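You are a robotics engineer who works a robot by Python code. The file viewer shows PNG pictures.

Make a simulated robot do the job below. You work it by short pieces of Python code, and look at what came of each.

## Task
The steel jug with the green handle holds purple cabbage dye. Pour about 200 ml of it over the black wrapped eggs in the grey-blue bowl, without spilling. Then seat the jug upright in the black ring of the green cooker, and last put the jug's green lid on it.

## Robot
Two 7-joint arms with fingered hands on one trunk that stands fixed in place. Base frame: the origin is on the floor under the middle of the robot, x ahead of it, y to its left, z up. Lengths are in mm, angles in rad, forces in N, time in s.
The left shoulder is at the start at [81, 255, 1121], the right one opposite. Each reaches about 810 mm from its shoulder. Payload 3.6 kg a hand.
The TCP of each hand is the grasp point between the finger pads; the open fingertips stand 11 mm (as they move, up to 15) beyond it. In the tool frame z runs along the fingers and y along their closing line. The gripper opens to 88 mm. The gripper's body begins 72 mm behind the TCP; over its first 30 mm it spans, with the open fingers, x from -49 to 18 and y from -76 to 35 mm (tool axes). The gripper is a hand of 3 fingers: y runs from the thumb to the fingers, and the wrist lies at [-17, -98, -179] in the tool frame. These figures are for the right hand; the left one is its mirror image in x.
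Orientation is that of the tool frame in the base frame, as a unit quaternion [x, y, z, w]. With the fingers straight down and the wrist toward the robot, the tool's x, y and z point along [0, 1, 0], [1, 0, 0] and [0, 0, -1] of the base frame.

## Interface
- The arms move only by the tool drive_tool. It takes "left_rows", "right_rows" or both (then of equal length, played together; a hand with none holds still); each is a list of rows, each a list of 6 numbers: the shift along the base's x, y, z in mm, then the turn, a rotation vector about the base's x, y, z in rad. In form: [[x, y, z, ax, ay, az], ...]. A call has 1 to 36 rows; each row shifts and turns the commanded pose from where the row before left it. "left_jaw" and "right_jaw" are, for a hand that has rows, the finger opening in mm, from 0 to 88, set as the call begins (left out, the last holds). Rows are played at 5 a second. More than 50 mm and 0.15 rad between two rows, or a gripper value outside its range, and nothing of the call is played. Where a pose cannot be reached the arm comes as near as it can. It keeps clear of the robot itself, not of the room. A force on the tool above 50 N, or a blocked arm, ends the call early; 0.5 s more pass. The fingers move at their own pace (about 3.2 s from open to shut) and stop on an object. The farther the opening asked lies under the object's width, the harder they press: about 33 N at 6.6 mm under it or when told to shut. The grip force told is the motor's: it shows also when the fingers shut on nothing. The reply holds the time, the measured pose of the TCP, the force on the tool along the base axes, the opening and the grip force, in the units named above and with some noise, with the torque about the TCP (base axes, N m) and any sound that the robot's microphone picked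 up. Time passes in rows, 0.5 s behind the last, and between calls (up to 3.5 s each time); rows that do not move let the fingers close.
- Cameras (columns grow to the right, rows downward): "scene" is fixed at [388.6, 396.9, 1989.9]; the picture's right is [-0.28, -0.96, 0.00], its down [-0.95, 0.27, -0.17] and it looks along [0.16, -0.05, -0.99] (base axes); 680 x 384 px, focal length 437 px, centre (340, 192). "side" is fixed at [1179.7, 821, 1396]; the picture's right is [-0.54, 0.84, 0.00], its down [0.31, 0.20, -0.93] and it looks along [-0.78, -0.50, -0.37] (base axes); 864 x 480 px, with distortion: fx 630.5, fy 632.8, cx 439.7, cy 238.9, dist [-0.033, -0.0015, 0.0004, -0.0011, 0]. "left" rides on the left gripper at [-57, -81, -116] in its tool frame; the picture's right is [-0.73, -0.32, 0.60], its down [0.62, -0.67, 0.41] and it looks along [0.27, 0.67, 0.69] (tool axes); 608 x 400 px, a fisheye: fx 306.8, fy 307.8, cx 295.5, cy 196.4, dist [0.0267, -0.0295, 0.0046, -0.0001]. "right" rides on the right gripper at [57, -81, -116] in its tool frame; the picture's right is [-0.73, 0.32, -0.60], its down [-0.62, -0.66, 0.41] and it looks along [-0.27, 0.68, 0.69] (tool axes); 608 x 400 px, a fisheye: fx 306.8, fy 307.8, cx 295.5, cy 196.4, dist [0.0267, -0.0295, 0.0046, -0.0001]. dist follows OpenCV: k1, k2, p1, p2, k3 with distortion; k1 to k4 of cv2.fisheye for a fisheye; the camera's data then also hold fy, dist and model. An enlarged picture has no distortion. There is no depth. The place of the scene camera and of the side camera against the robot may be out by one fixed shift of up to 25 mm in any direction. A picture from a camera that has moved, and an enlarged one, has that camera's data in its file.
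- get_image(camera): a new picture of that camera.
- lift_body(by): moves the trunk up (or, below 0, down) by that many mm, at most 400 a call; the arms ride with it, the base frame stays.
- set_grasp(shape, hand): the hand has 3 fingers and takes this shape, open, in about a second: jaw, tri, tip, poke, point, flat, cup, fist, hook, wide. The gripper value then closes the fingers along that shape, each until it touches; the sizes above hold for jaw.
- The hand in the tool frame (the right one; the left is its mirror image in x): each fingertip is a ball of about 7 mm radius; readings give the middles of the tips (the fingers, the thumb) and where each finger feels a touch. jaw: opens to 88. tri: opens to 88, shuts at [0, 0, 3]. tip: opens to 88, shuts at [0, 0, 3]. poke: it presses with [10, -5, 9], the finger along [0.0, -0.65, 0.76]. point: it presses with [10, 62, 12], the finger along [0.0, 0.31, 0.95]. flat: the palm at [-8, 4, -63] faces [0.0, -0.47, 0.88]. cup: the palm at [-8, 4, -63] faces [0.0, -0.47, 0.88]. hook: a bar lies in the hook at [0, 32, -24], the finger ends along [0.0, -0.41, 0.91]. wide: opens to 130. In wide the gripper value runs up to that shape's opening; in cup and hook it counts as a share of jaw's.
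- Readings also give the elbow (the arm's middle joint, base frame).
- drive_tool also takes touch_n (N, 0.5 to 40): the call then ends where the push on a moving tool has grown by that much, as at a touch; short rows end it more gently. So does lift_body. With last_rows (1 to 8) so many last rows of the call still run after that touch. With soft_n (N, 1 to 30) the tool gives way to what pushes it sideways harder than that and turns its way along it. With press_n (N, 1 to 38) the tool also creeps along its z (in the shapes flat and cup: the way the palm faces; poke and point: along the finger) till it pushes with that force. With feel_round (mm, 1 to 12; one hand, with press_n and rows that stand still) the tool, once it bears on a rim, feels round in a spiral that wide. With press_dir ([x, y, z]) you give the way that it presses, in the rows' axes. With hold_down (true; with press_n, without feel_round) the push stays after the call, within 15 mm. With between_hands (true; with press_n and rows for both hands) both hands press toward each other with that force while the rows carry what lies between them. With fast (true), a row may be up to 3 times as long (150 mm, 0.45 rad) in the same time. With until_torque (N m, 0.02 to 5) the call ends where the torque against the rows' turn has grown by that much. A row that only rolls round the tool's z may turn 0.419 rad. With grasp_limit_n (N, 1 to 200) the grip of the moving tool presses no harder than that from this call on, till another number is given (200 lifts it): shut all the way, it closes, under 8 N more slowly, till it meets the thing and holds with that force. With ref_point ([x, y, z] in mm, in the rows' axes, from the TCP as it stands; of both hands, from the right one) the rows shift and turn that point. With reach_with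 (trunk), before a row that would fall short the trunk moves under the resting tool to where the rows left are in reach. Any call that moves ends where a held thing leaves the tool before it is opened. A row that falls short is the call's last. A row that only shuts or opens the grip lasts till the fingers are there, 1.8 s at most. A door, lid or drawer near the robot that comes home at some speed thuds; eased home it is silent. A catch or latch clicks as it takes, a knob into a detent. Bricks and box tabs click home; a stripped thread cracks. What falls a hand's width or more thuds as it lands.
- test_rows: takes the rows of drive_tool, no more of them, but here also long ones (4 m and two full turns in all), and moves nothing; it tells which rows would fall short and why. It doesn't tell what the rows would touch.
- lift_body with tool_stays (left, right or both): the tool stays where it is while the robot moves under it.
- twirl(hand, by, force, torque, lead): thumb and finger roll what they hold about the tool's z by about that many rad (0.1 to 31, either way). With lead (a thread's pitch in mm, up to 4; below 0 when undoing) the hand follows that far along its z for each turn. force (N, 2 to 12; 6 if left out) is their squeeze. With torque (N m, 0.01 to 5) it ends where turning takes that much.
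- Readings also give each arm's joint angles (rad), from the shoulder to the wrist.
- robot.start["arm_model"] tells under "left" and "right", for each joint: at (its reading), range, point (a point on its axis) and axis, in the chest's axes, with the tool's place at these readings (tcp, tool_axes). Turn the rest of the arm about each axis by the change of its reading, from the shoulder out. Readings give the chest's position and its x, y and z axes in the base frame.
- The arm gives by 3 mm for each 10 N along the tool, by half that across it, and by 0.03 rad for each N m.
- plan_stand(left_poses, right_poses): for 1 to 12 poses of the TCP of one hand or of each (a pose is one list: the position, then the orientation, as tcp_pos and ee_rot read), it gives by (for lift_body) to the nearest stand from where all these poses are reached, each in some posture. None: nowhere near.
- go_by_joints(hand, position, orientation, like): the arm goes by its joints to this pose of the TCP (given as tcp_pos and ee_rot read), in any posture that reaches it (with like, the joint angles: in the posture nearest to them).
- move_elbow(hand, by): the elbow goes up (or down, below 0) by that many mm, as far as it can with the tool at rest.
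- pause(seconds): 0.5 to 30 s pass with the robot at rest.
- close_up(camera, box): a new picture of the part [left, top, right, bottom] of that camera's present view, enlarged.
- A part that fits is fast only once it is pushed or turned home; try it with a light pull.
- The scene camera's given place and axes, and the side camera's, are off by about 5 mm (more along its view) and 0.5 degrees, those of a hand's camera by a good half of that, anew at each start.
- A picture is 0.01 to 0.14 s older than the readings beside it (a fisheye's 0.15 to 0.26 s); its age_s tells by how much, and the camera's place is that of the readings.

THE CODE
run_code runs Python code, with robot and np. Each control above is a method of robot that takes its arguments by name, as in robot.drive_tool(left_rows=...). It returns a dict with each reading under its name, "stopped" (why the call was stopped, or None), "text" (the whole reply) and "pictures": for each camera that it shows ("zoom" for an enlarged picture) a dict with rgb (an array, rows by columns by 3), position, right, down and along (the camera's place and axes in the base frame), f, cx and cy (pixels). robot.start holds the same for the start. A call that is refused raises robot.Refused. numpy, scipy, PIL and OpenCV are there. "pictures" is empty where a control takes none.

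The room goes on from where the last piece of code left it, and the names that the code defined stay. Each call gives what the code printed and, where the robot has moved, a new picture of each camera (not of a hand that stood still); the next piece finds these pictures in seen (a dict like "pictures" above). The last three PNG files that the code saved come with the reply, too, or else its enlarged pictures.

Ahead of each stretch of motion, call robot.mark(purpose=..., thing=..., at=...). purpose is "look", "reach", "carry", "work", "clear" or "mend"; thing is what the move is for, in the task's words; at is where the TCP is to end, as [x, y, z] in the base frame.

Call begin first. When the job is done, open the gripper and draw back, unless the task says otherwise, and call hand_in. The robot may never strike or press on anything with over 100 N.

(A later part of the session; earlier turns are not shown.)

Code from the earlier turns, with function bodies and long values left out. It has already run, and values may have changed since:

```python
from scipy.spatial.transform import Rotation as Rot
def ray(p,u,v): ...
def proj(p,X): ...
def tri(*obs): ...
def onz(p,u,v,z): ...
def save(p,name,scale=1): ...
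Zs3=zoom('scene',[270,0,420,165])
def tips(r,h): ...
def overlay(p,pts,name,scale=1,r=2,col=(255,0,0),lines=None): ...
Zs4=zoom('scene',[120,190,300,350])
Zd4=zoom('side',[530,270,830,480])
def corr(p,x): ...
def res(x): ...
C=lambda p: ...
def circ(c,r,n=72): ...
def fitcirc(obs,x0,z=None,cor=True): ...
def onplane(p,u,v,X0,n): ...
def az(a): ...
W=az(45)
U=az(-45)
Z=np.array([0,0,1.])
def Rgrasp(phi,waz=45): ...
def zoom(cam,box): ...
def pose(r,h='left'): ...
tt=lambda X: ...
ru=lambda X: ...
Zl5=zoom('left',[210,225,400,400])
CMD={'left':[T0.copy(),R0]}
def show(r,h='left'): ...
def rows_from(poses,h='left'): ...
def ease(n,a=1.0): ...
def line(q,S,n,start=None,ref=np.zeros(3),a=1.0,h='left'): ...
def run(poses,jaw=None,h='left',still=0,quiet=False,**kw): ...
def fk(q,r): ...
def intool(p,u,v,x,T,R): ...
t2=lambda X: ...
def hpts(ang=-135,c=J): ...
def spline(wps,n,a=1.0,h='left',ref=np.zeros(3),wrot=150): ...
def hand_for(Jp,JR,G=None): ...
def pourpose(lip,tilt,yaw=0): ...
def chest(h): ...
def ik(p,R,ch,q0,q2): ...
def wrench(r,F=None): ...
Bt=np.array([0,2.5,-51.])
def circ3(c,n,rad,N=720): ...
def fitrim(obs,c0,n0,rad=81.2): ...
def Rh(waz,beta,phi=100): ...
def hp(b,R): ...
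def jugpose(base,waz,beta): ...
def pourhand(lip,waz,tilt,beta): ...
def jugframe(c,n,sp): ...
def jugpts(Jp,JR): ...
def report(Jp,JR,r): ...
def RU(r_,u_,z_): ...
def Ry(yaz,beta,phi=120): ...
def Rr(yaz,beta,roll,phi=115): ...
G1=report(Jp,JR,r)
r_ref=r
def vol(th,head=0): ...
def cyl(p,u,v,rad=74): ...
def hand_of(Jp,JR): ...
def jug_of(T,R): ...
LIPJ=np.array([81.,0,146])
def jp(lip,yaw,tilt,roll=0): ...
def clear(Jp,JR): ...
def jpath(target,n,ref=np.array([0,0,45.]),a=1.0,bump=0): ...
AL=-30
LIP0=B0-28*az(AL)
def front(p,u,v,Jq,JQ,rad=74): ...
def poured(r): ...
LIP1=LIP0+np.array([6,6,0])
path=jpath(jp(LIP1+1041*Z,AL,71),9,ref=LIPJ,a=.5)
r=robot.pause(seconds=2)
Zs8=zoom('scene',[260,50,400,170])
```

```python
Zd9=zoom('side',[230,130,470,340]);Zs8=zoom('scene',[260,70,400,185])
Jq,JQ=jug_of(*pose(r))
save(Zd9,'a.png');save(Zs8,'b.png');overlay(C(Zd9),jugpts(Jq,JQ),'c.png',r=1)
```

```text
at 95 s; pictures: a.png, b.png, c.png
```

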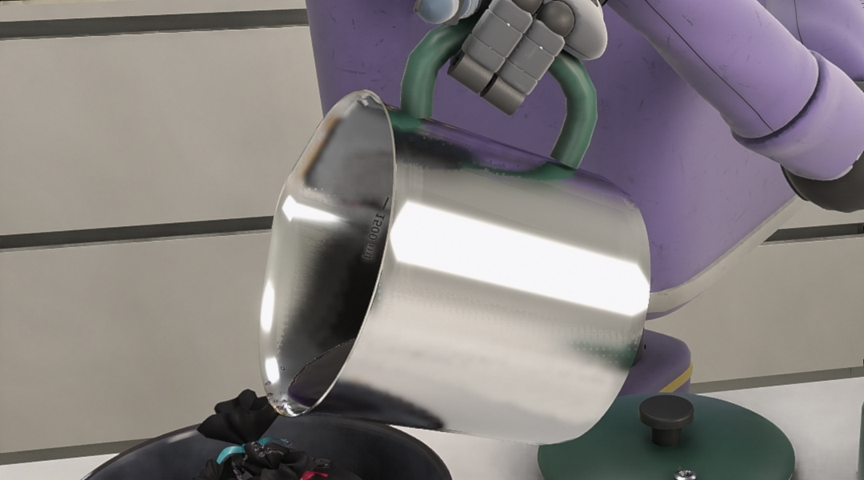

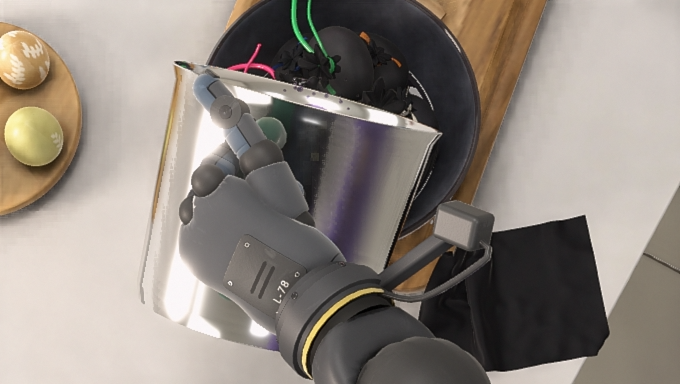

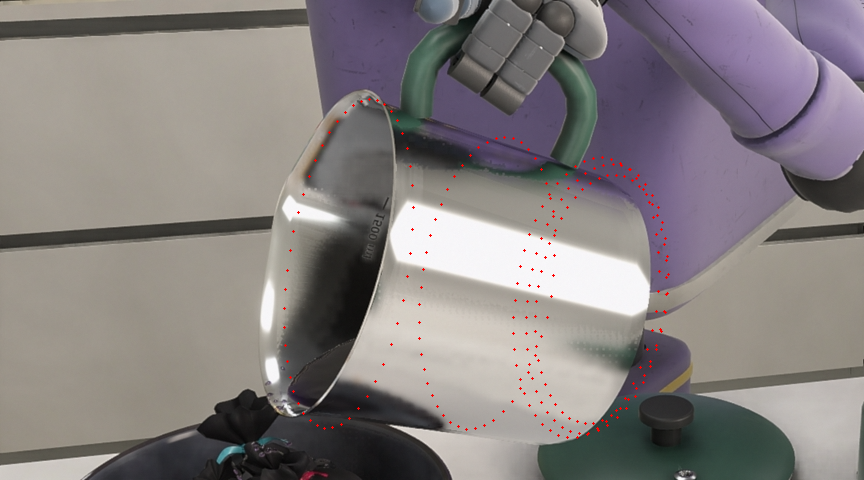

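```python
c,n,e=fitrim([(Zd9,[(259,335),(262,290),(262,380),(272,405),(292,416),(320,401),(350,352),(376,285),(392,205),(394,145),(385,107),(365,90)]),(Zs8,[(174,63),(200,64),(260,77),(320,92),(205,79),(260,96),(320,110)])],[700,340,1120],JQ.apply(Z))
sp=tri((C(Zd9),288,178),(C(Zs8),443,134));print(sp,e)
Jf,JF=jugframe(c,n,sp[0]);G3=report(Jf,JF,r);print('lip',Jf+JF.apply(LIPJ))
G=G3
e0=jug_of(*CMD['left'])[1].as_euler('ZYX',degrees=True);print(e0)
LIP2=np.array([733,327,1042.])
path=jpath(jp(LIP2,e0[0],e0[1]+3.0,e0[2]),10,ref=LIPJ,a=.5);print(np.min([clear(*jug_of(*x)) for x in path],0))
r=run(path,still=8,quiet=True);wrench(r);print(poured(r))
r=robot.pause(seconds=2.5);print(poured(r),r['clock']);wrench(r)
Zd9=zoom('side',[230,130,470,340]);Zs8=zoom('scene',[260,50,400,185]);Zl8=zoom('left',[140,110,400,350])
overlay(C(Zd9),jugpts(*jug_of(*pose(r))),'a.png',r=1);save(Zs8,'b.png');save(Zl8,'c.png')
```

```text
(array([ 667.062,  265.313, 1135.011]), [0.8, 0.8]) [-0.4  0.4  0.1 -0.2 -0.3  1.2 -0.7 -0.4 -0.9 -0.3 -0.2  0.3  0.5  0.2 -0.2  0.2  1.6  1.3 -0.9]
base [ 603.9  409.4 1066.7] [ 104.1   68.1 1066.7] yaw,pitch,roll [-48.9  65.5 -15.4] lowest 1000.5
jug in tool [119.7 -47.4  34.4] [[0.232, -0.414, 0.88], [0.221, 0.903, 0.367], [-0.947, 0.109, 0.301]]
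lip [ 739.429  313.104 1051.278]
[-49.129  65.334 -15.466]
[ 24.  22.  13. 166.]
F(w,u,z) [  0.3    0.06 -10.28] M at bar (w,u,z) [ 0.14  -0.003 -0.003] bar [  90.1   96.7 1214.3]
124.3628950050969
149.8470948012233 105.1
F(w,u,z) [  0.09   0.08 -10.03] M at bar (w,u,z) [ 0.132  0.007 -0.029] bar [  90.1   96.7 1214.3]
at 107 s; pictures: scene, left, side, a.png, b.png, c.png
```

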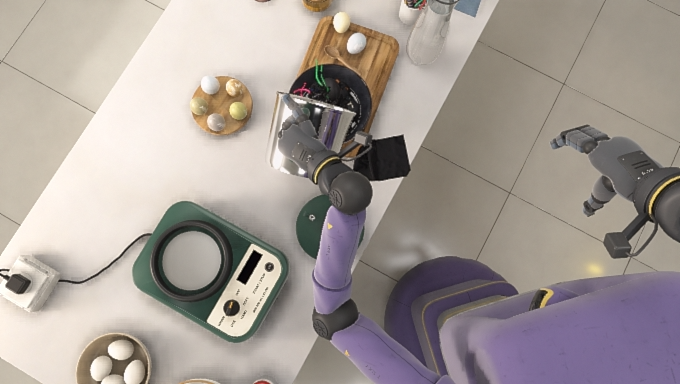

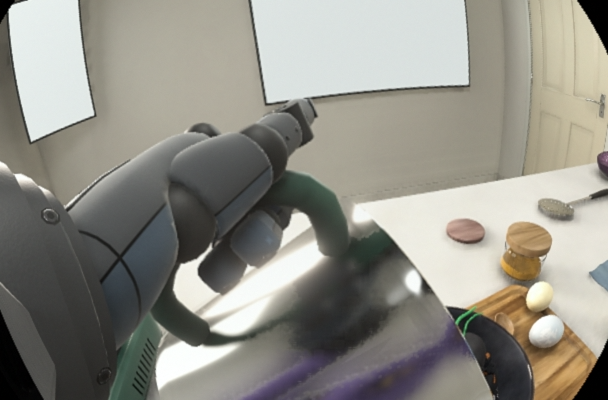

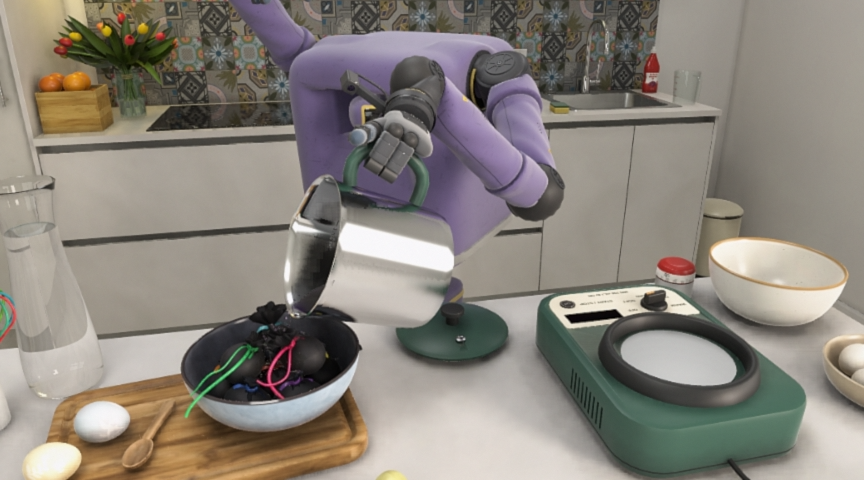

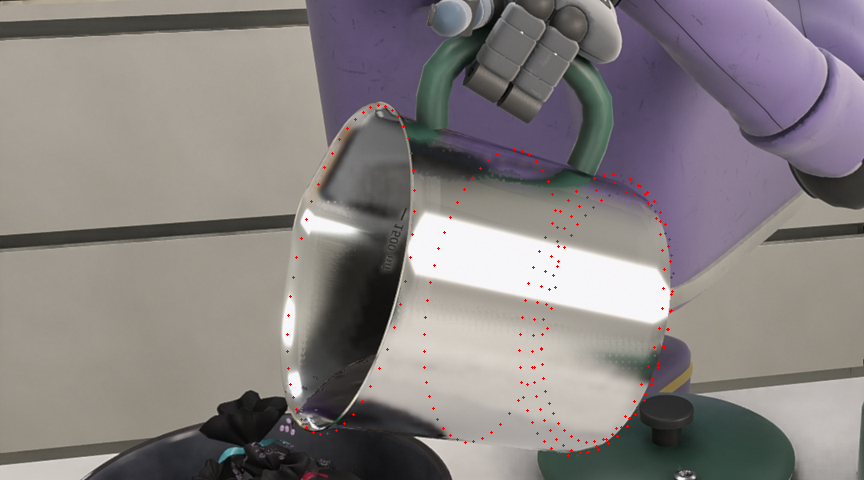

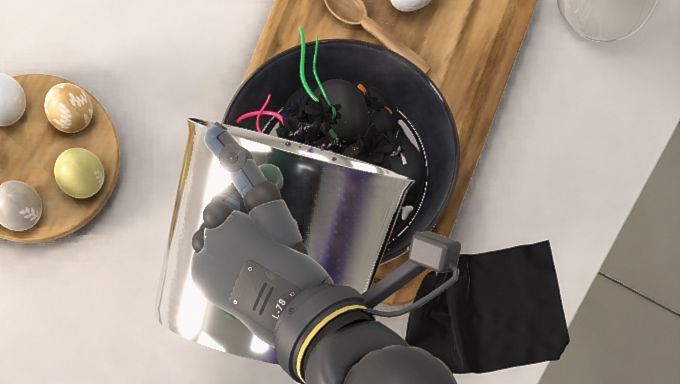

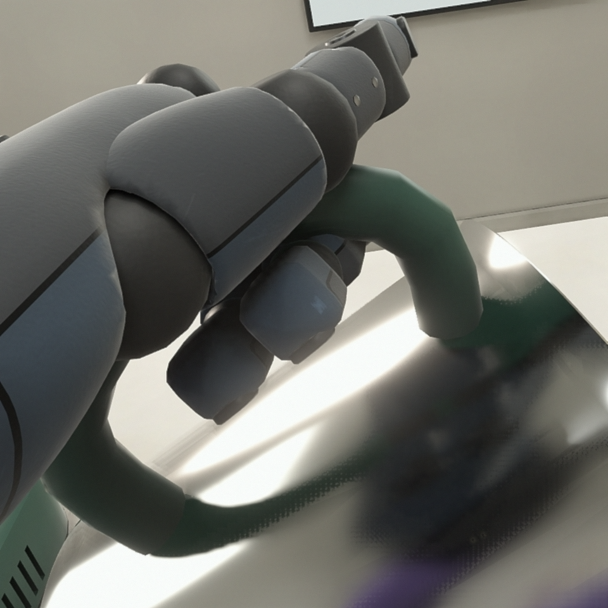

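```python
def tiltby(deg,n,shift=np.zeros(3),a=.5):
    T,R=CMD['left'];Jq,JQ=jug_of(T,R);nn=JQ.apply(Z);ax=np.cross(Z,nn);ax/=np.linalg.norm(ax);lip=Jq+JQ.apply(LIPJ);out=[]
    for t in ease(n,a):
        Q=Rot.from_rotvec(ax*np.radians(deg)*t);out.append((lip+Q.apply(T-lip)+shift*t,Q*R))
    return out
r=run(tiltby(2.6,9),still=10,quiet=True);print(poured(r))
r=robot.pause(seconds=3);v=poured(r);print(v,r['clock'])
if v<186:
    r=run(tiltby(min(2.0,(198-v)/16),6),still=10,quiet=True);print(poured(r))
    r=robot.pause(seconds=3);v=poured(r);print(v,r['clock'])
r=run(tiltby(-8,8,shift=8*Z,a=1),still=2,quiet=True)
r=robot.pause(seconds=4);print('after',poured(r),r['clock']);wrench(r)
Zd9=zoom('side',[230,130,470,340]);Zs8=zoom('scene',[260,50,400,150]);Zr8=zoom('right',[70,50,190,160])
```

```text
161.06014271151886
181.4475025484201 118.2
171.2538226299694
180.42813455657486 125.3
after 201.83486238532114 132.0
F(w,u,z) [-0.04  0.16 -9.52] M at bar (w,u,z) [ 0.163 -0.045  0.016] bar [  92.5   83.5 1212.4]
at 132 s; pictures: scene, left, side, 153_zoom.png, 154_zoom.png, 155_zoom.png
```

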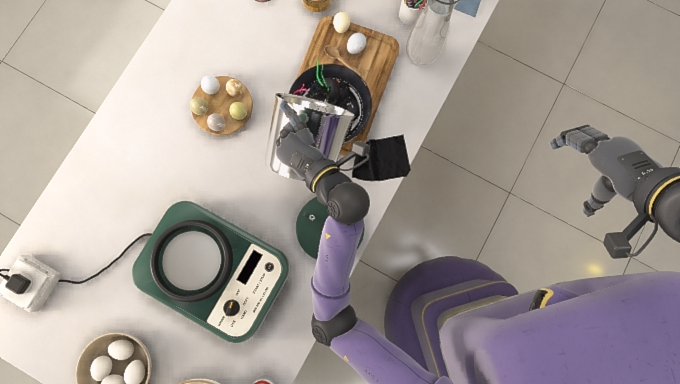

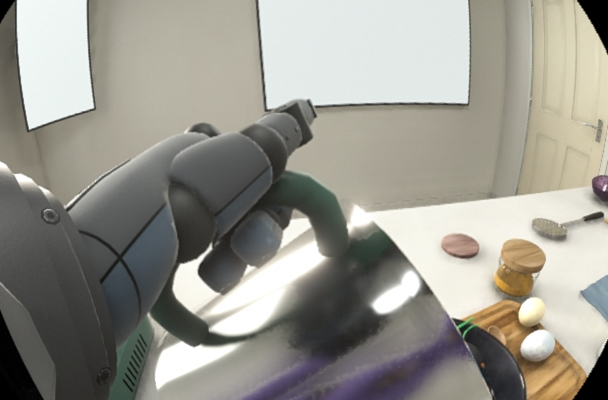

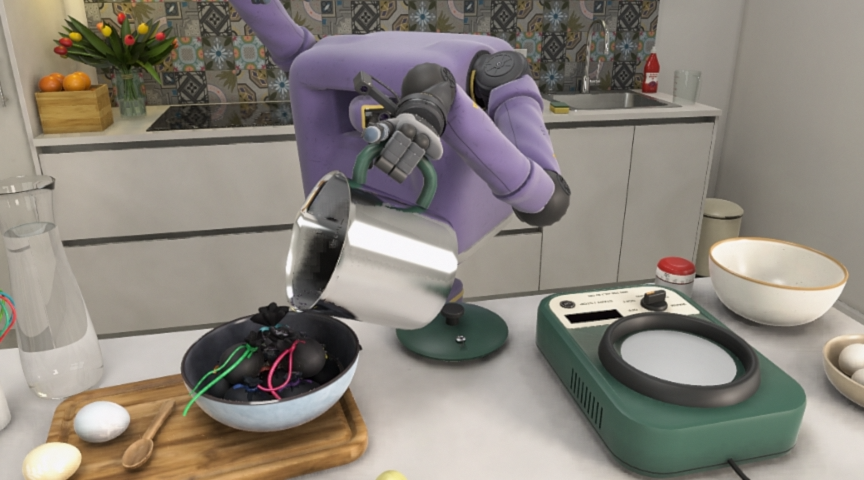

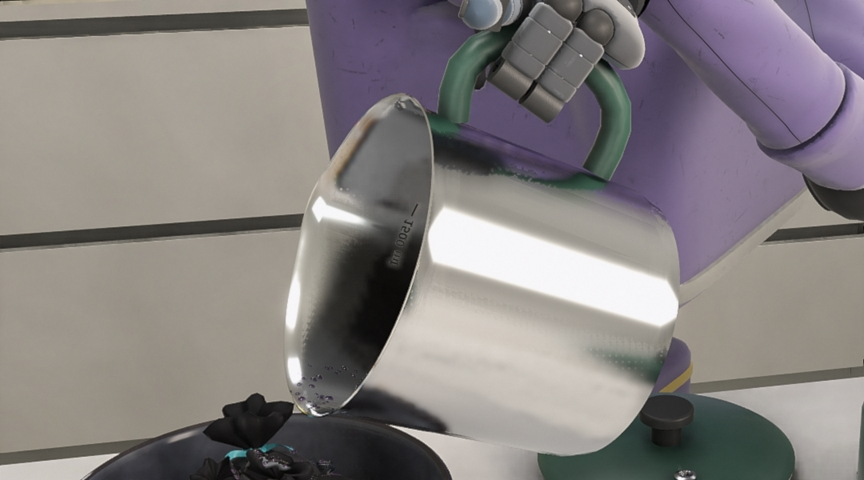

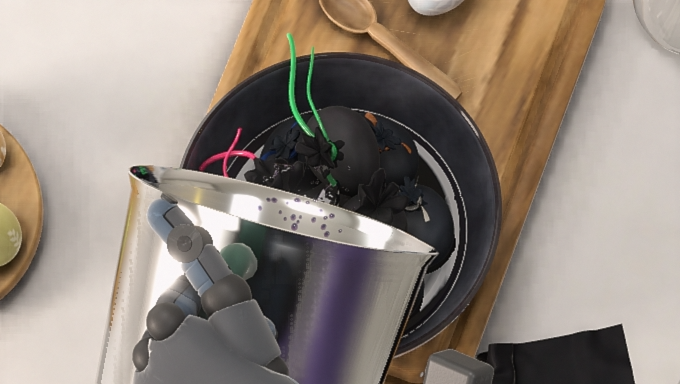

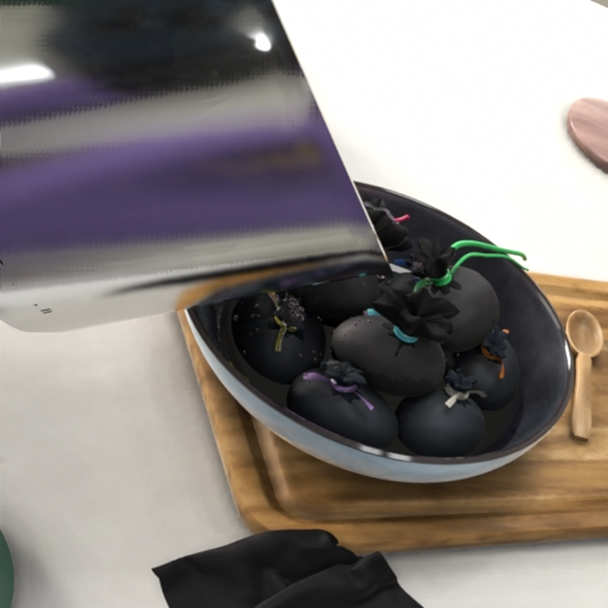

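```python
r=robot.pause(seconds=4);print('after',poured(r))
plate2,e=fitcirc([(Zs4,[(226,170),(246,120),(297,98.5),(347,120),(367,170),(347,219),(297,240.5),(246,220)]),
 (Zd4,[(291,180),(320,147),(390,136),(470,148),(530,182),(556,225),(535,255)]),
 (Zl5,[(110,240),(122,180),(155,133),(205,116),(245,137),(225,296),(172,329),(128,303)])],[484,712,975,66]);print('plate',plate2,e)
ro,e=fitcirc([(Zs4,[(197,170),(225,100),(295,71),(366,99),(396,170),(367,240),(297,269),(226,239)]),
 (Zd4,[(270,235),(350,283),(480,310),(570,297)]),(Zl5,[(302,200),(285,280),(240,345),(180,377)])],[484,712,975,93]);print('outer',ro,e)
c0=plate2[:2]
ringpts=np.vstack([circ([*c0,972],79,60),circ([*c0,986],85,60)])
overlay(C(Zd4),ringpts,'a.png',r=1);overlay(C(Zl5),ringpts,'b.png',r=1,scale=1.4);overlay(C(Zs4),ringpts,'c.png',r=1,scale=1.5)
G=G1
ch={'chest position':r['chest position'],'chest axes':r['chest axes']};q0=np.array(r_ref['left_joint angles'])
for yaw in(35,45,55,65):
  for pit,rol in((0,0),(5,-3)):
    p,Rr_=hand_of(np.array([*c0,975.]),Rot.from_euler('ZYX',[yaw,pit,rol],degrees=True))
    rel=lambda v:np.round([(p+Rr_.apply(v)-[*c0,0])@W,(p+Rr_.apply(v)-[*c0,0])@U,(p+Rr_.apply(v))[2]])
    q,c_,e=ik(p,Rr_,ch,q0,.3);print(yaw,pit,q.round(2),e.round(),'flange',rel([17,-55,-115]),'wrist',rel([17,-98,-179]),'' if c_<1e-6 else 'X')
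```

```text
after 190.6218144750256
plate [484.92  711.94  975.59   66.213] [-0.5  0.9 -0.7 -1.5  1.7  3.6  1.5 -0.8 -0.2 -2.5 -1.5  2.3  0.8  0.8 -0.4 -0.9  0.6  1.4 -0.4  1.5 -3.1  0.6 -2.1]
outer [485.52  712.146 972.862  93.401] [ 0.7  2.5 -1.6 -2.9  1.6  4.2  1.  -2.3 -0.7  0.   0.3  0.7  1.  -0.2 -2.2 -0.9]
35 0 [ 0.3   0.3   0.5   1.57 -1.67 -1.    3.15] [141. 361. 929.] flange [-165.   33. 1023.] wrist [-219.   80.  993.] 
35 5 [ 0.33  0.3   0.52  1.61 -1.52 -0.97  2.96] [150. 362. 933.] flange [-160.   31. 1039.] wrist [-216.   79. 1017.] 
45 0 [ 0.4   0.3   0.42  1.46 -1.74 -1.21  3.12] [171. 359. 939.] flange [-157.   61. 1023.] wrist [-202.  117.  993.] 
45 5 [ 0.43  0.3   0.44  1.5  -1.63 -1.18  2.97] [178. 360. 943.] flange [-152.   59. 1039.] wrist [-199.  116. 1017.] 
55 0 [ 0.53  0.3   0.36  1.29 -1.83 -1.41  3.11] [205. 358. 956.] flange [-144.   87. 1023.] wrist [-178.  150.  993.] 
55 5 [ 0.55  0.3   0.38  1.34 -1.74 -1.38  2.99] [211. 358. 959.] flange [-140.   84. 1039.] wrist [-176.  148. 1017.] 
65 0 [ 0.68  0.3   0.33  1.06 -1.92 -1.6   3.13] [244. 357. 982.] flange [-127.  111. 1023.] wrist [-150.  179.  993.] 
65 5 [ 0.7   0.3   0.35  1.11 -1.84 -1.56  3.03] [247. 357. 985.] flange [-123.  107. 1039.] wrist [-147.  177. 1017.]
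at 136 s; pictures: scene, side, a.png, b.png, c.png
```

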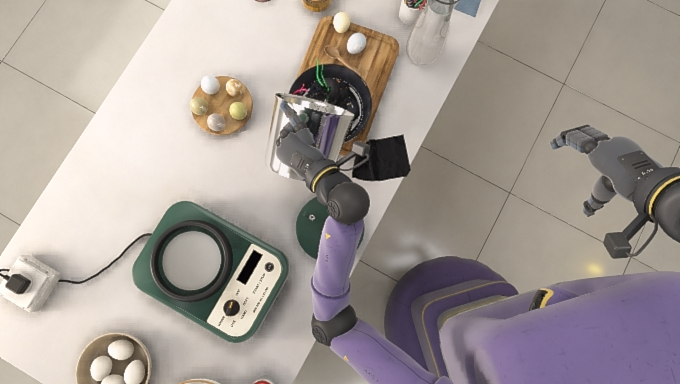

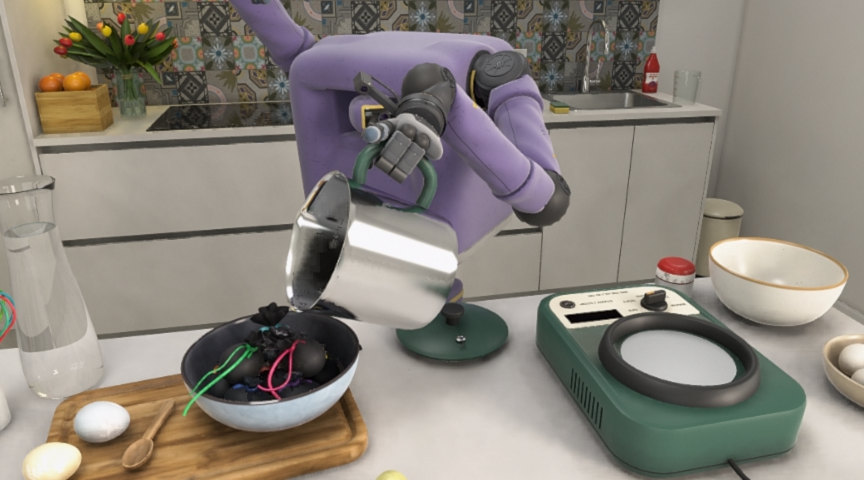

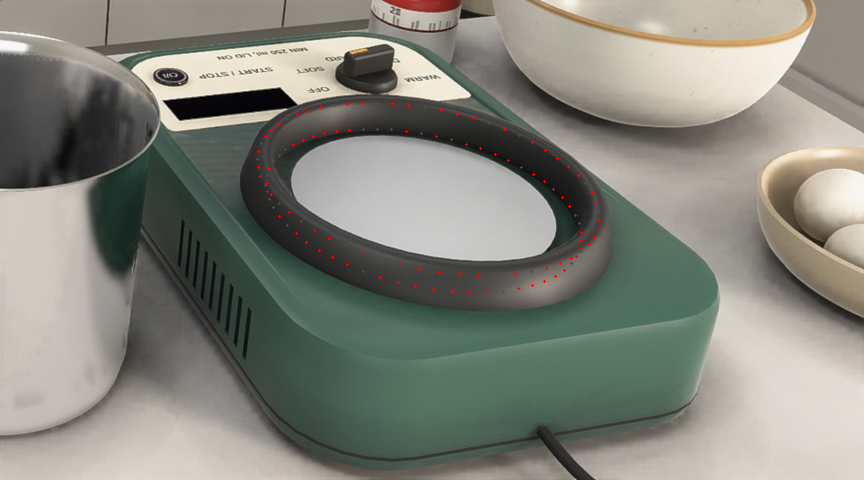

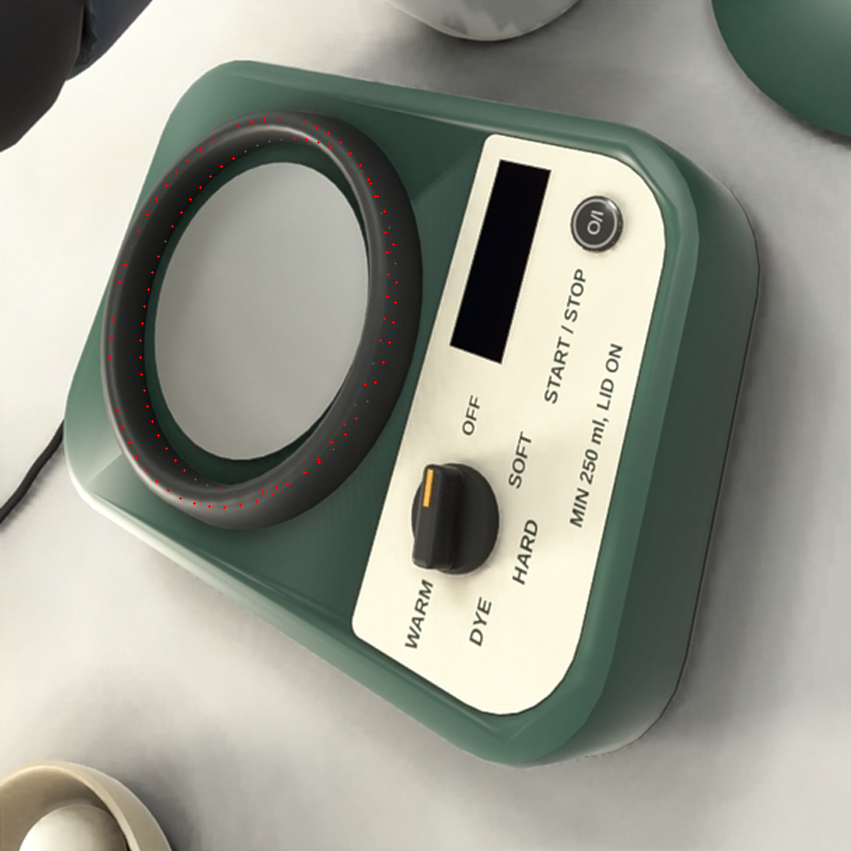

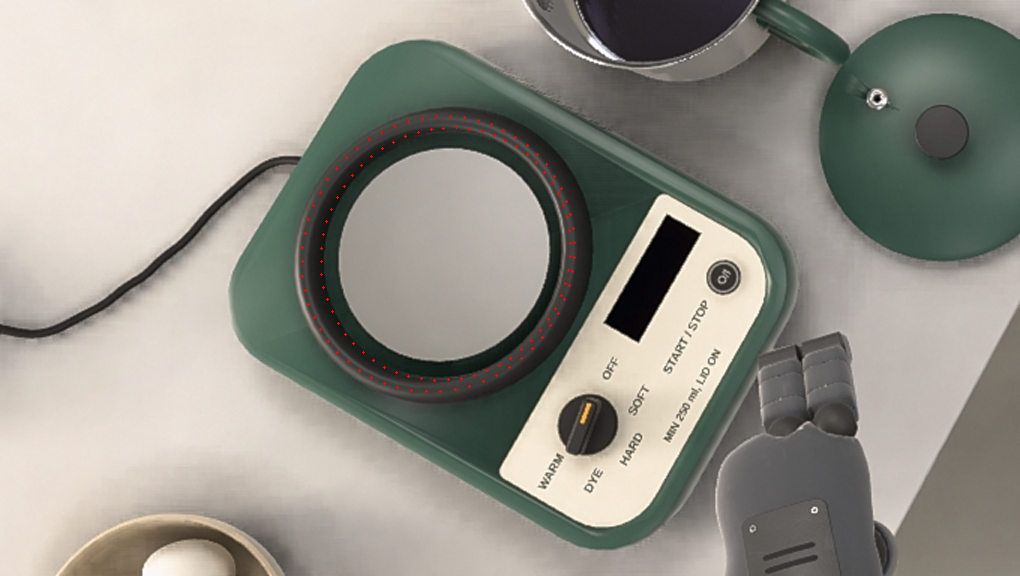

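```python
G=G1
RING=np.array([485.,712.,975.5])
print(jug_of(*CMD['left'])[1].as_euler('ZYX',degrees=True))
def jpath2(target,n,ref=np.array([0,0,45.]),a=1.0,bump=0):
    # interpolate heading of the jug's y axis, tilt about it, and its lean
    def dec(R):
        y=R.apply([0,1,0]);yaw=np.arctan2(y[1],y[0])-np.pi/2;lean=np.arcsin(y[2])
        Q=(Rot.from_euler('ZX',[yaw,lean])).inv()*R;return np.array([yaw,lean,Q.as_rotvec()[1]])
    J0,R0_=jug_of(*CMD['left']);J1,R1_=target
    e0=dec(R0_);e1=dec(R1_);print(np.degrees(e0),np.degrees(e1));p0=J0+R0_.apply(ref);p1=J1+R1_.apply(ref);out=[]
    for t in ease(n,a):
        Q=Rot.from_euler('ZXY',e0+(e1-e0)*t);out.append(hand_of(p0+(p1-p0)*t-Q.apply(ref)+Z*bump*4*t*(1-t),Q))
    return out
path=jpath2((RING+42*Z,Rot.from_euler('ZYX',[52,6,-3],degrees=True)),30,bump=12)
print(np.min([clear(*jug_of(*x)) for x in path],0))
t=robot.test_rows(left_rows=rows_from(path+[hand_of(RING+5*Z,Rot.from_euler('ZYX',[52,6,-3],degrees=True))]))['text'];print(t)
robot.mark(purpose='carry',thing='steel jug',at=[float(v) for v in (path[-1][0]-55*Z).round()])
if t.startswith('every'):
    r=run(path,still=5);wrench(r)
    Zd9=zoom('side',[560,150,830,420]);Zs8=zoom('scene',[90,185,330,350]);Zl8=zoom('left',[140,110,400,350])
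```

```text
[-27.854  69.459   2.245]
[-29.957   0.788  69.473] [52.314 -2.984  6.008]
[31. 27. 27. 16.]
every row is in reach
left fingertips at the last pose, as now bent (base frame): [[429.0, 619.0, 1094.0], [429.0, 625.0, 1075.0], [379.0, 643.0, 1136.0]]
clock: 143.0
left_tcp_pos: [429.5, 673.9, 1137.0]
left_ee_rot: [-0.309, 0.519, 0.477, 0.638]
left_ft_force: [0.8, -0.8, -9.4]
left_mean force: [-0.04, 0.1, -9.66]
left_ft_torque: [-0.31, 0.41, -0.01]
left_grip_width: 0.0
left_grasp_force: 32.9
left_shape: hook
left_fingertips: [[-10.1, -20.9, -50.1], [10.0, -21.0, -49.7], [-45.8, 39.8, -35.2]]
left_touch: [[-13.0, 0.1, -40.5], -, [-19.5, 2.8, -55.5]]
left_joint angles: [0.473, 0.611, 0.077, 1.494, -1.326, -1.621, 2.836]
left_elbow: [178.6, 434.4, 987.5]
left joints allow a turn about the tool's z of: [6.283, -4.189]
chest position: [38.8, 2.2, 1211.7]
F(w,u,z) [ 0.11  0.04 -9.68] M at bar (w,u,z) [-0.089 -0.96  -0.014] bar [  86.8 -225.7 1123.5]
at 143 s; pictures: scene, left, side, 161_zoom.png, 162_zoom.png, 163_zoom.png
```

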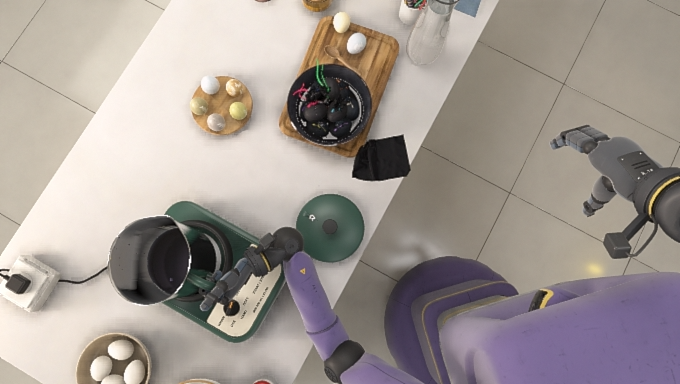

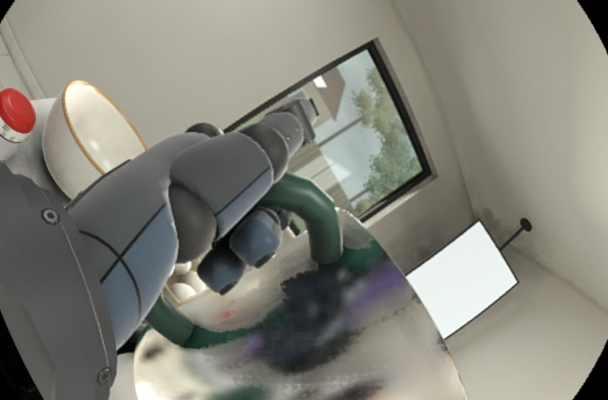

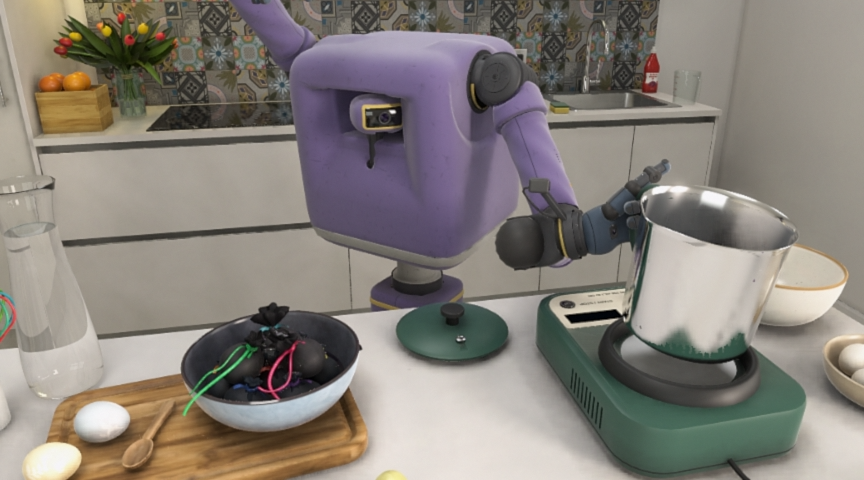

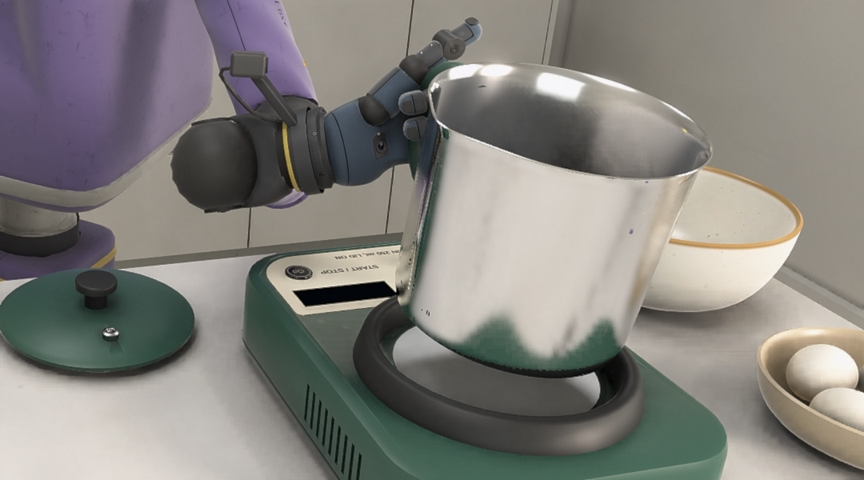

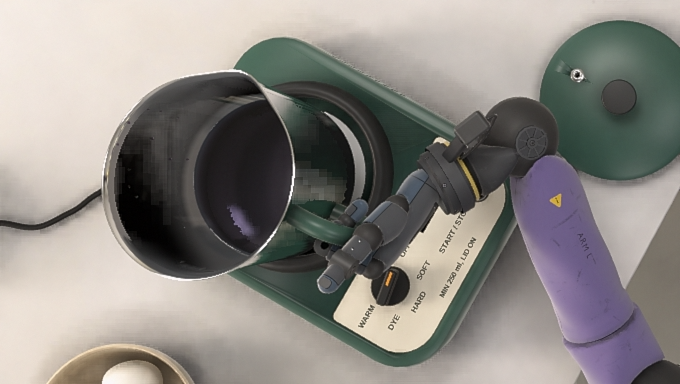

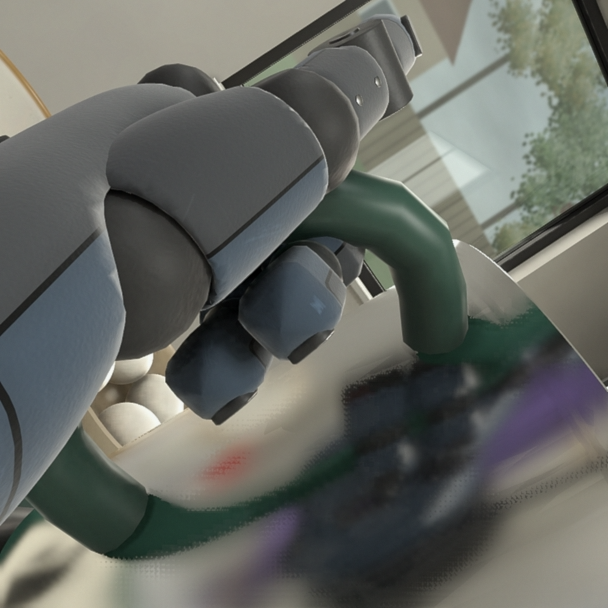

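```python
Jq,JQ=jug_of(*pose(r));print('pred',Jq,JQ.as_euler('ZYX',degrees=True))
c,n,e=fitrim([(Zd9,[(500,63),(560,68),(630,87),(690,119),(713,150),(700,170),(650,180),(590,176),(530,162)]),(Zs8,[(100,185),(108,140),(135,102),(110,228),(140,266),(190,281),(240,266),(280,228),(295,185)])],Jq+JQ.apply(146*Z),JQ.apply(Z))
sp=tri((C(Zd9),425,92),(C(Zs8),245,72));print(sp,e)
Jf,JF=jugframe(c,n,sp[0]);G4=report(Jf,JF,r)
overlay(C(Zd9),np.vstack([jugpts(Jf,JF),circ([485,712,972.5],93.4)]),'a.png',r=1,scale=1.3)
overlay(C(Zs8),np.vstack([jugpts(Jf,JF),circ([485,712,972.5],93.4)]),'b.png',r=1,scale=1.5)
print(CMD['left'][0]-pose(r)[0],(CMD['left'][1]*pose(r)[1].inv()).as_rotvec())
G=G4
for pit,rol in((2,-1),(3,-1),(4,-2),(6,-2)):
    Q=Rot.from_euler('ZYX',[53,pit,rol],degrees=True)
    print(pit,robot.test_rows(left_rows=rows_from([hand_of(RING+22*Z,Q),hand_of(RING,Q)]))['text'][:150])
```

```text
pred [ 484.221  712.031 1016.231] [52.336  6.366 -3.01 ]
(array([ 554.803,  664.035, 1183.304]), [2.8, 2.8]) [ 0.8  1.2  0.5 -0.8  0.3  1.5  0.5  0.2 -0.3  0.5  2.3  1.9 -0.9  0.2  0.2  0.2  2.6  2.5]
base [ 480.3  714.8 1015.9] [ -24.5 -235.2 1015.9] yaw,pitch,roll [43.7  6.4 -2.1] lowest 1007.9
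jug in tool [128.  -45.   22.4] [[0.308, -0.436, 0.845], [0.239, 0.896, 0.375], [-0.921, 0.086, 0.38]]
[ 0.099 -0.329  0.864] [ 0.005 -0.004 -0.006]
2 left hand would fall short: row 2 (row 2: joint 7 at its end (1 is at the shoulder); short by 11.0 mm and 0.0 rad; another posture of the arm reaches 
3 every row is in reach
left fingertips at the last pose, as now bent (base frame): [[449.0, 603.0, 1083.0], [448.0, 610.0, 1064.0], [394.0, 615.0, 1127
4 every row is in reach
left fingertips at the last pose, as now bent (base frame): [[449.0, 606.0, 1086.0], [448.0, 612.0, 1067.0], [394.0, 619.0, 1129
6 every row is in reach
left fingertips at the last pose, as now bent (base frame): [[451.0, 609.0, 1089.0], [450.0, 615.0, 1070.0], [397.0, 623.0, 1134
at 143 s; pictures: scene, side, a.png, b.png
```

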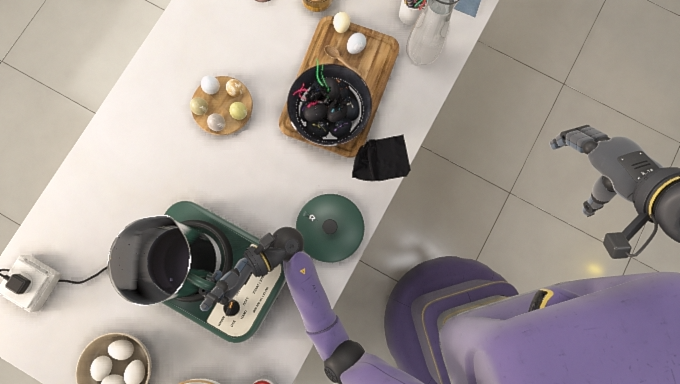

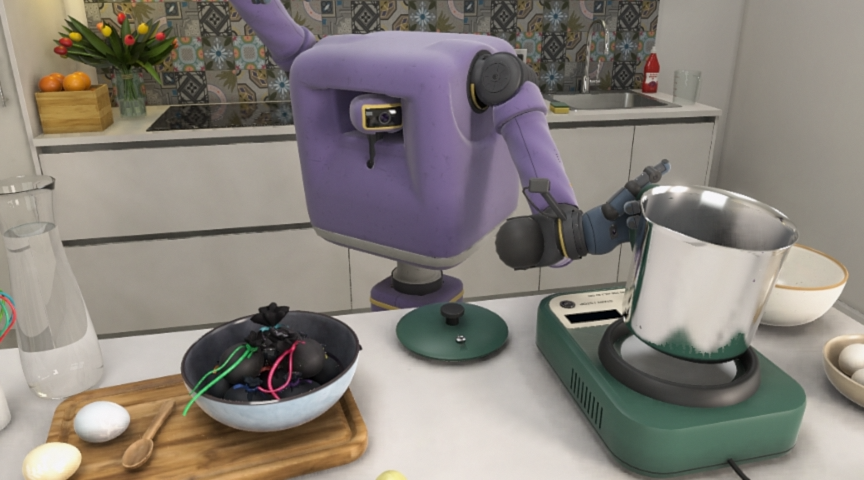

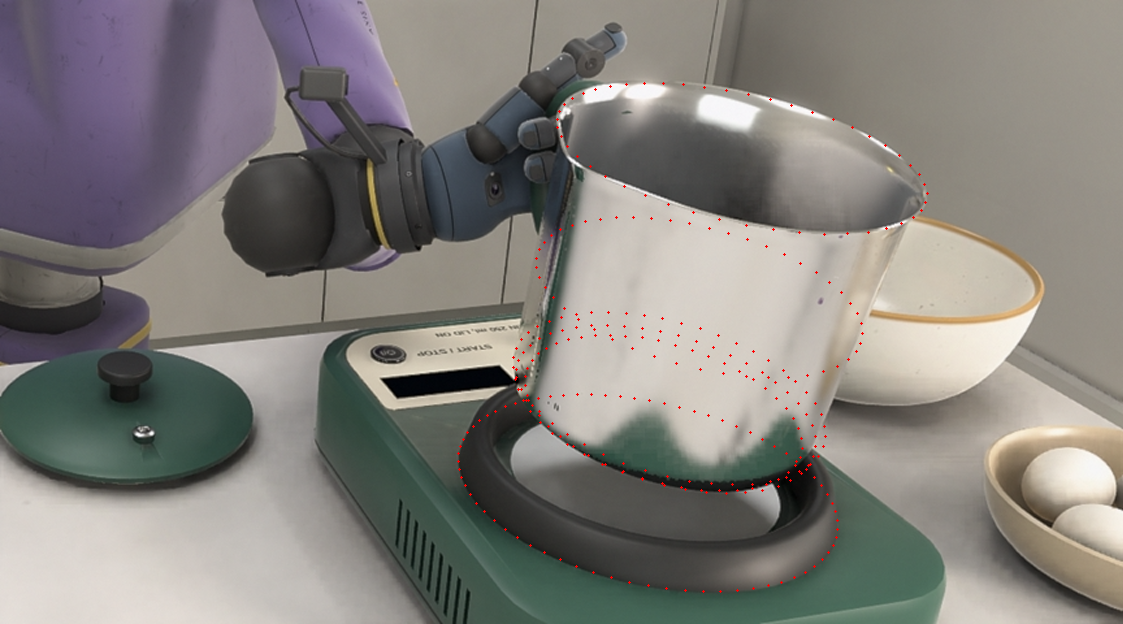

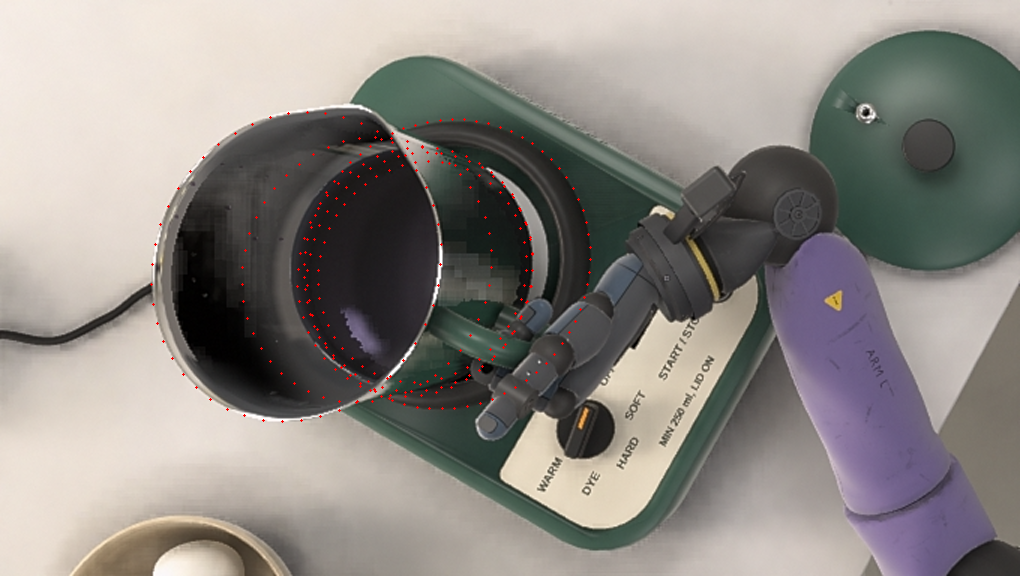

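```python
T,R=pose(r)
nq=JQ.apply(Z);Qc=Rot.from_rotvec(np.cross(nq,n)*0.6)*JQ
G=(R.inv().apply(np.array([481.3,714.1,1016.])-T),R.inv()*Qc);G5=G
RING=np.array([484.7,712.,975.5])
Q=Rot.from_euler('ZYX',[53,3.8,-1.2],degrees=True)
path=spline([hand_of(RING+24*Z,Q),hand_of(RING+0*Z,Q)],14,ref=G[0],a=.7)
t=robot.test_rows(left_rows=rows_from(path))['text'];print(t)
robot.mark(purpose='carry',thing='steel jug into the black ring of the green cooker',at=[float(v) for v in path[-1][0].round()])
if t.startswith('every'):
    r=run(path,still=3,touch_n=6);wrench(r);print(jug_of(*pose(r))[0])
    Zd9=zoom('side',[560,190,830,440]);Zs8=zoom('scene',[90,185,330,350]);Zl8=zoom('left',[140,110,400,350])
```

```text
every row is in reach
left fingertips at the last pose, as now bent (base frame): [[433.0, 611.0, 1085.0], [433.0, 618.0, 1066.0], [381.0, 632.0, 1129.0]]
clock: 146.6
left_tcp_pos: [429.6, 666.1, 1094.6]
left_ee_rot: [-0.304, 0.498, 0.491, 0.647]
left_ft_force: [-1.2, -0.2, -6.4]
left_mean force: [-0.34, -0.82, -6.18]
left_ft_torque: [-0.12, 0.24, 0.0]
left_grip_width: 0.0
left_grasp_force: 33.1
left_shape: hook
left_fingertips: [[-10.1, -20.9, -50.1], [10.0, -21.0, -49.7], [-45.8, 39.8, -35.2]]
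left_touch: [[-13.4, 0.2, -39.7], -, [-21.6, 2.9, -53.0]]
left_joint angles: [0.456, 0.581, 0.026, 1.374, -1.381, -1.669, 3.009]
left_elbow: [175.9, 424.7, 976.6]
left joints allow a turn about the tool's z of: [6.109, 0.0]
chest position: [39.0, 1.3, 1213.2]
F(w,u,z) [-0.75  0.48 -6.2 ] M at bar (w,u,z) [-0.013 -0.524 -0.009] bar [  91.2 -219.5 1078.6]
[483.372 712.757 976.821]
at 147 s; pictures: scene, left, side, 172_zoom.png, 173_zoom.png, 174_zoom.png
```

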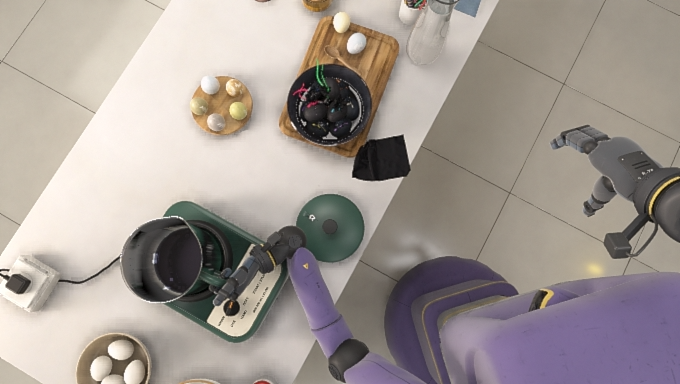

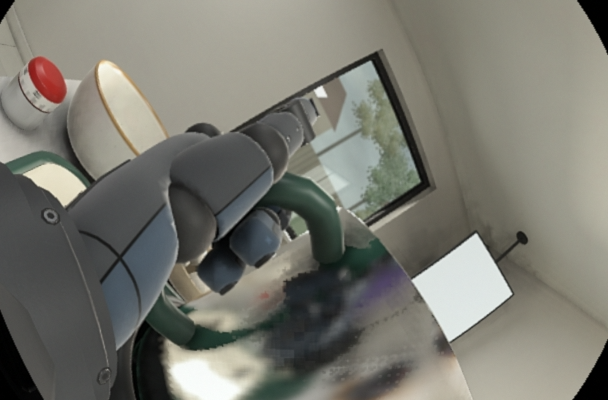

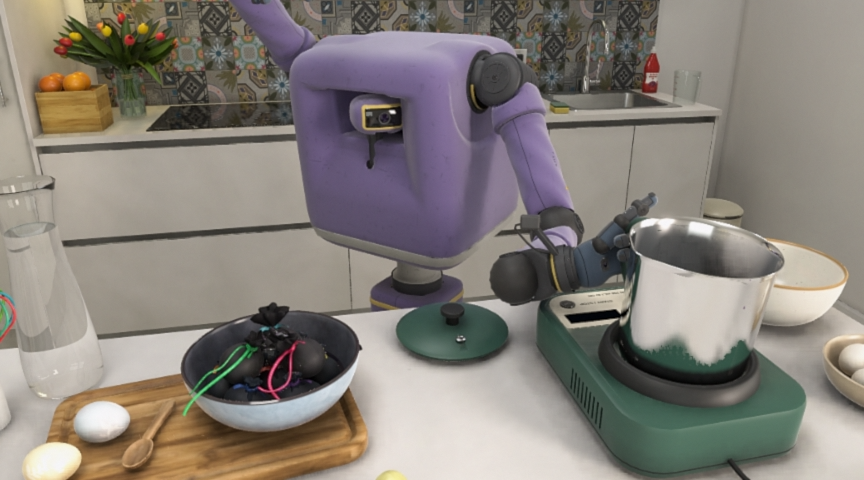

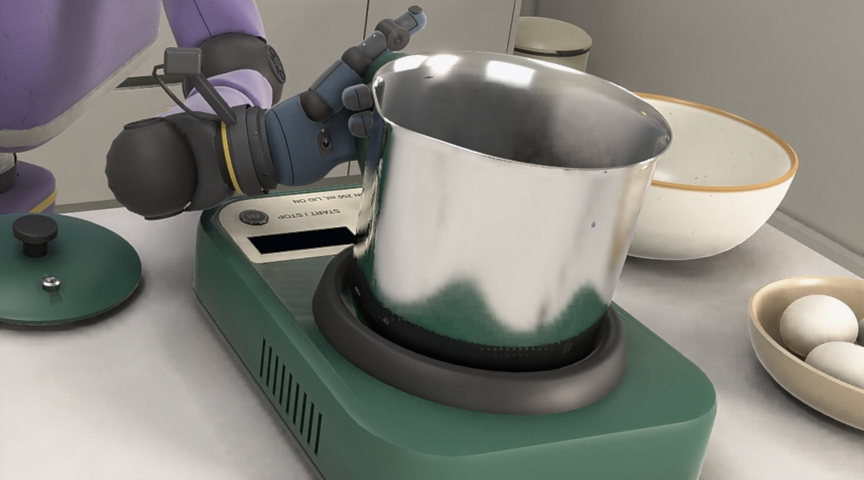

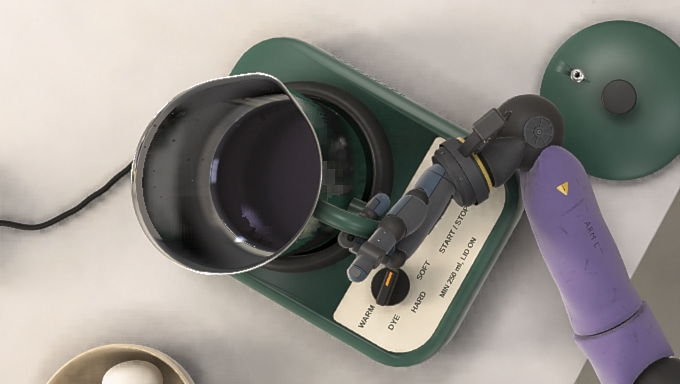

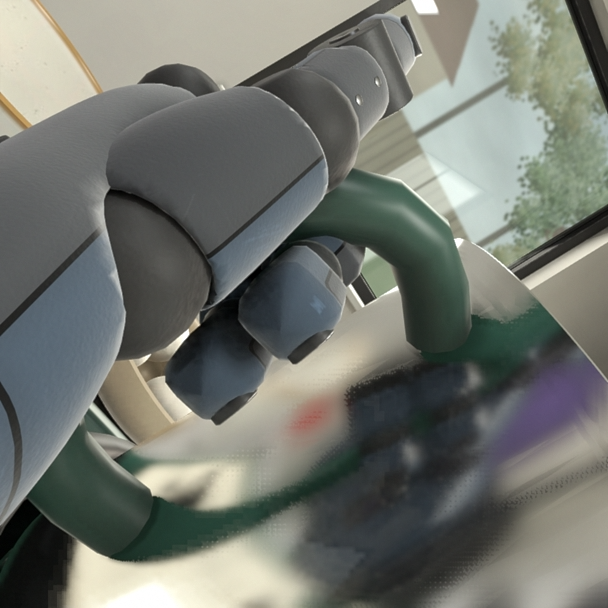

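```python
T,R=CMD['left'];b=T+R.apply(Bt);w53=az(53);u53=az(-37)
Rn=Rot.from_rotvec(-w53*np.radians(5))*Rot.from_rotvec(-u53*np.radians(9))*R
print('x_tool',R.apply([1,0,0])@np.stack([w53,u53,Z],1),Rn.apply([1,0,0])@np.stack([w53,u53,Z],1))
bt=RING-121*w53+93.5*Z;print(b,bt,(bt-b)@np.stack([w53,u53,Z],1))
bt=bt+u53*((b-bt)@u53+1)
path=line(*hp(bt,Rn),8,ref=Bt)
t=robot.test_rows(left_rows=rows_from(path))['text'];print(t)
robot.mark(purpose='carry',thing='steel jug into the black ring of the green cooker',at=[float(v) for v in path[-1][0].round()])
if t.startswith('every'):
    r=run(path,still=3);wrench(r)
    Zd9=zoom('side',[560,190,830,440]);Zs8=zoom('scene',[90,185,330,350])
    overlay(C(Zd9),jugpts(RING,Rot.identity()),'a.png',r=1,scale=1.2);overlay(C(Zs8),jugpts(RING,Rot.identity()),'b.png',r=1,scale=1.4)
```

```text
x_tool [ 0.277 -0.183 -0.943] [ 0.126 -0.097 -0.987]
[ 410.759  621.776 1077.634] [ 411.88   615.365 1069.   ] [-4.445  4.754 -8.634]
every row is in reach
left fingertips at the last pose, as now bent (base frame): [[431.0, 608.0, 1077.0], [431.0, 612.0, 1058.0], [380.0, 637.0, 1119.0]]
clock: 148.9
left_tcp_pos: [428.1, 662.2, 1078.8]
left_ee_rot: [-0.346, 0.543, 0.449, 0.619]
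left_ft_force: [-1.4, -2.2, -1.8]
left_mean force: [-0.95, -2.12, -1.44]
left_ft_torque: [0.32, -0.02, -0.05]
left_grip_width: 0.0
left_grasp_force: 33.2
left_shape: hook
left_fingertips: [[-9.9, -19.5, -50.4], [9.7, -20.1, -50.5], [-43.9, 39.7, -36.3]]
left_touch: [[-12.8, -0.1, -41.1], [8.9, 10.9, -53.1], [-22.3, 2.4, -53.1]]
left_joint angles: [0.436, 0.538, 0.073, 1.461, -1.286, -1.669, 2.89]
left_elbow: [173.8, 417.5, 969.9]
left joints allow a turn about the tool's z of: [6.283, -4.189]
chest position: [37.8, 0.7, 1213.1]
F(w,u,z) [-2.1   0.97 -1.46] M at bar (w,u,z) [ 0.195  0.19  -0.058] bar [  96.8 -217.2 1070.3]
at 149 s; pictures: scene, left, side, a.png, b.png
```

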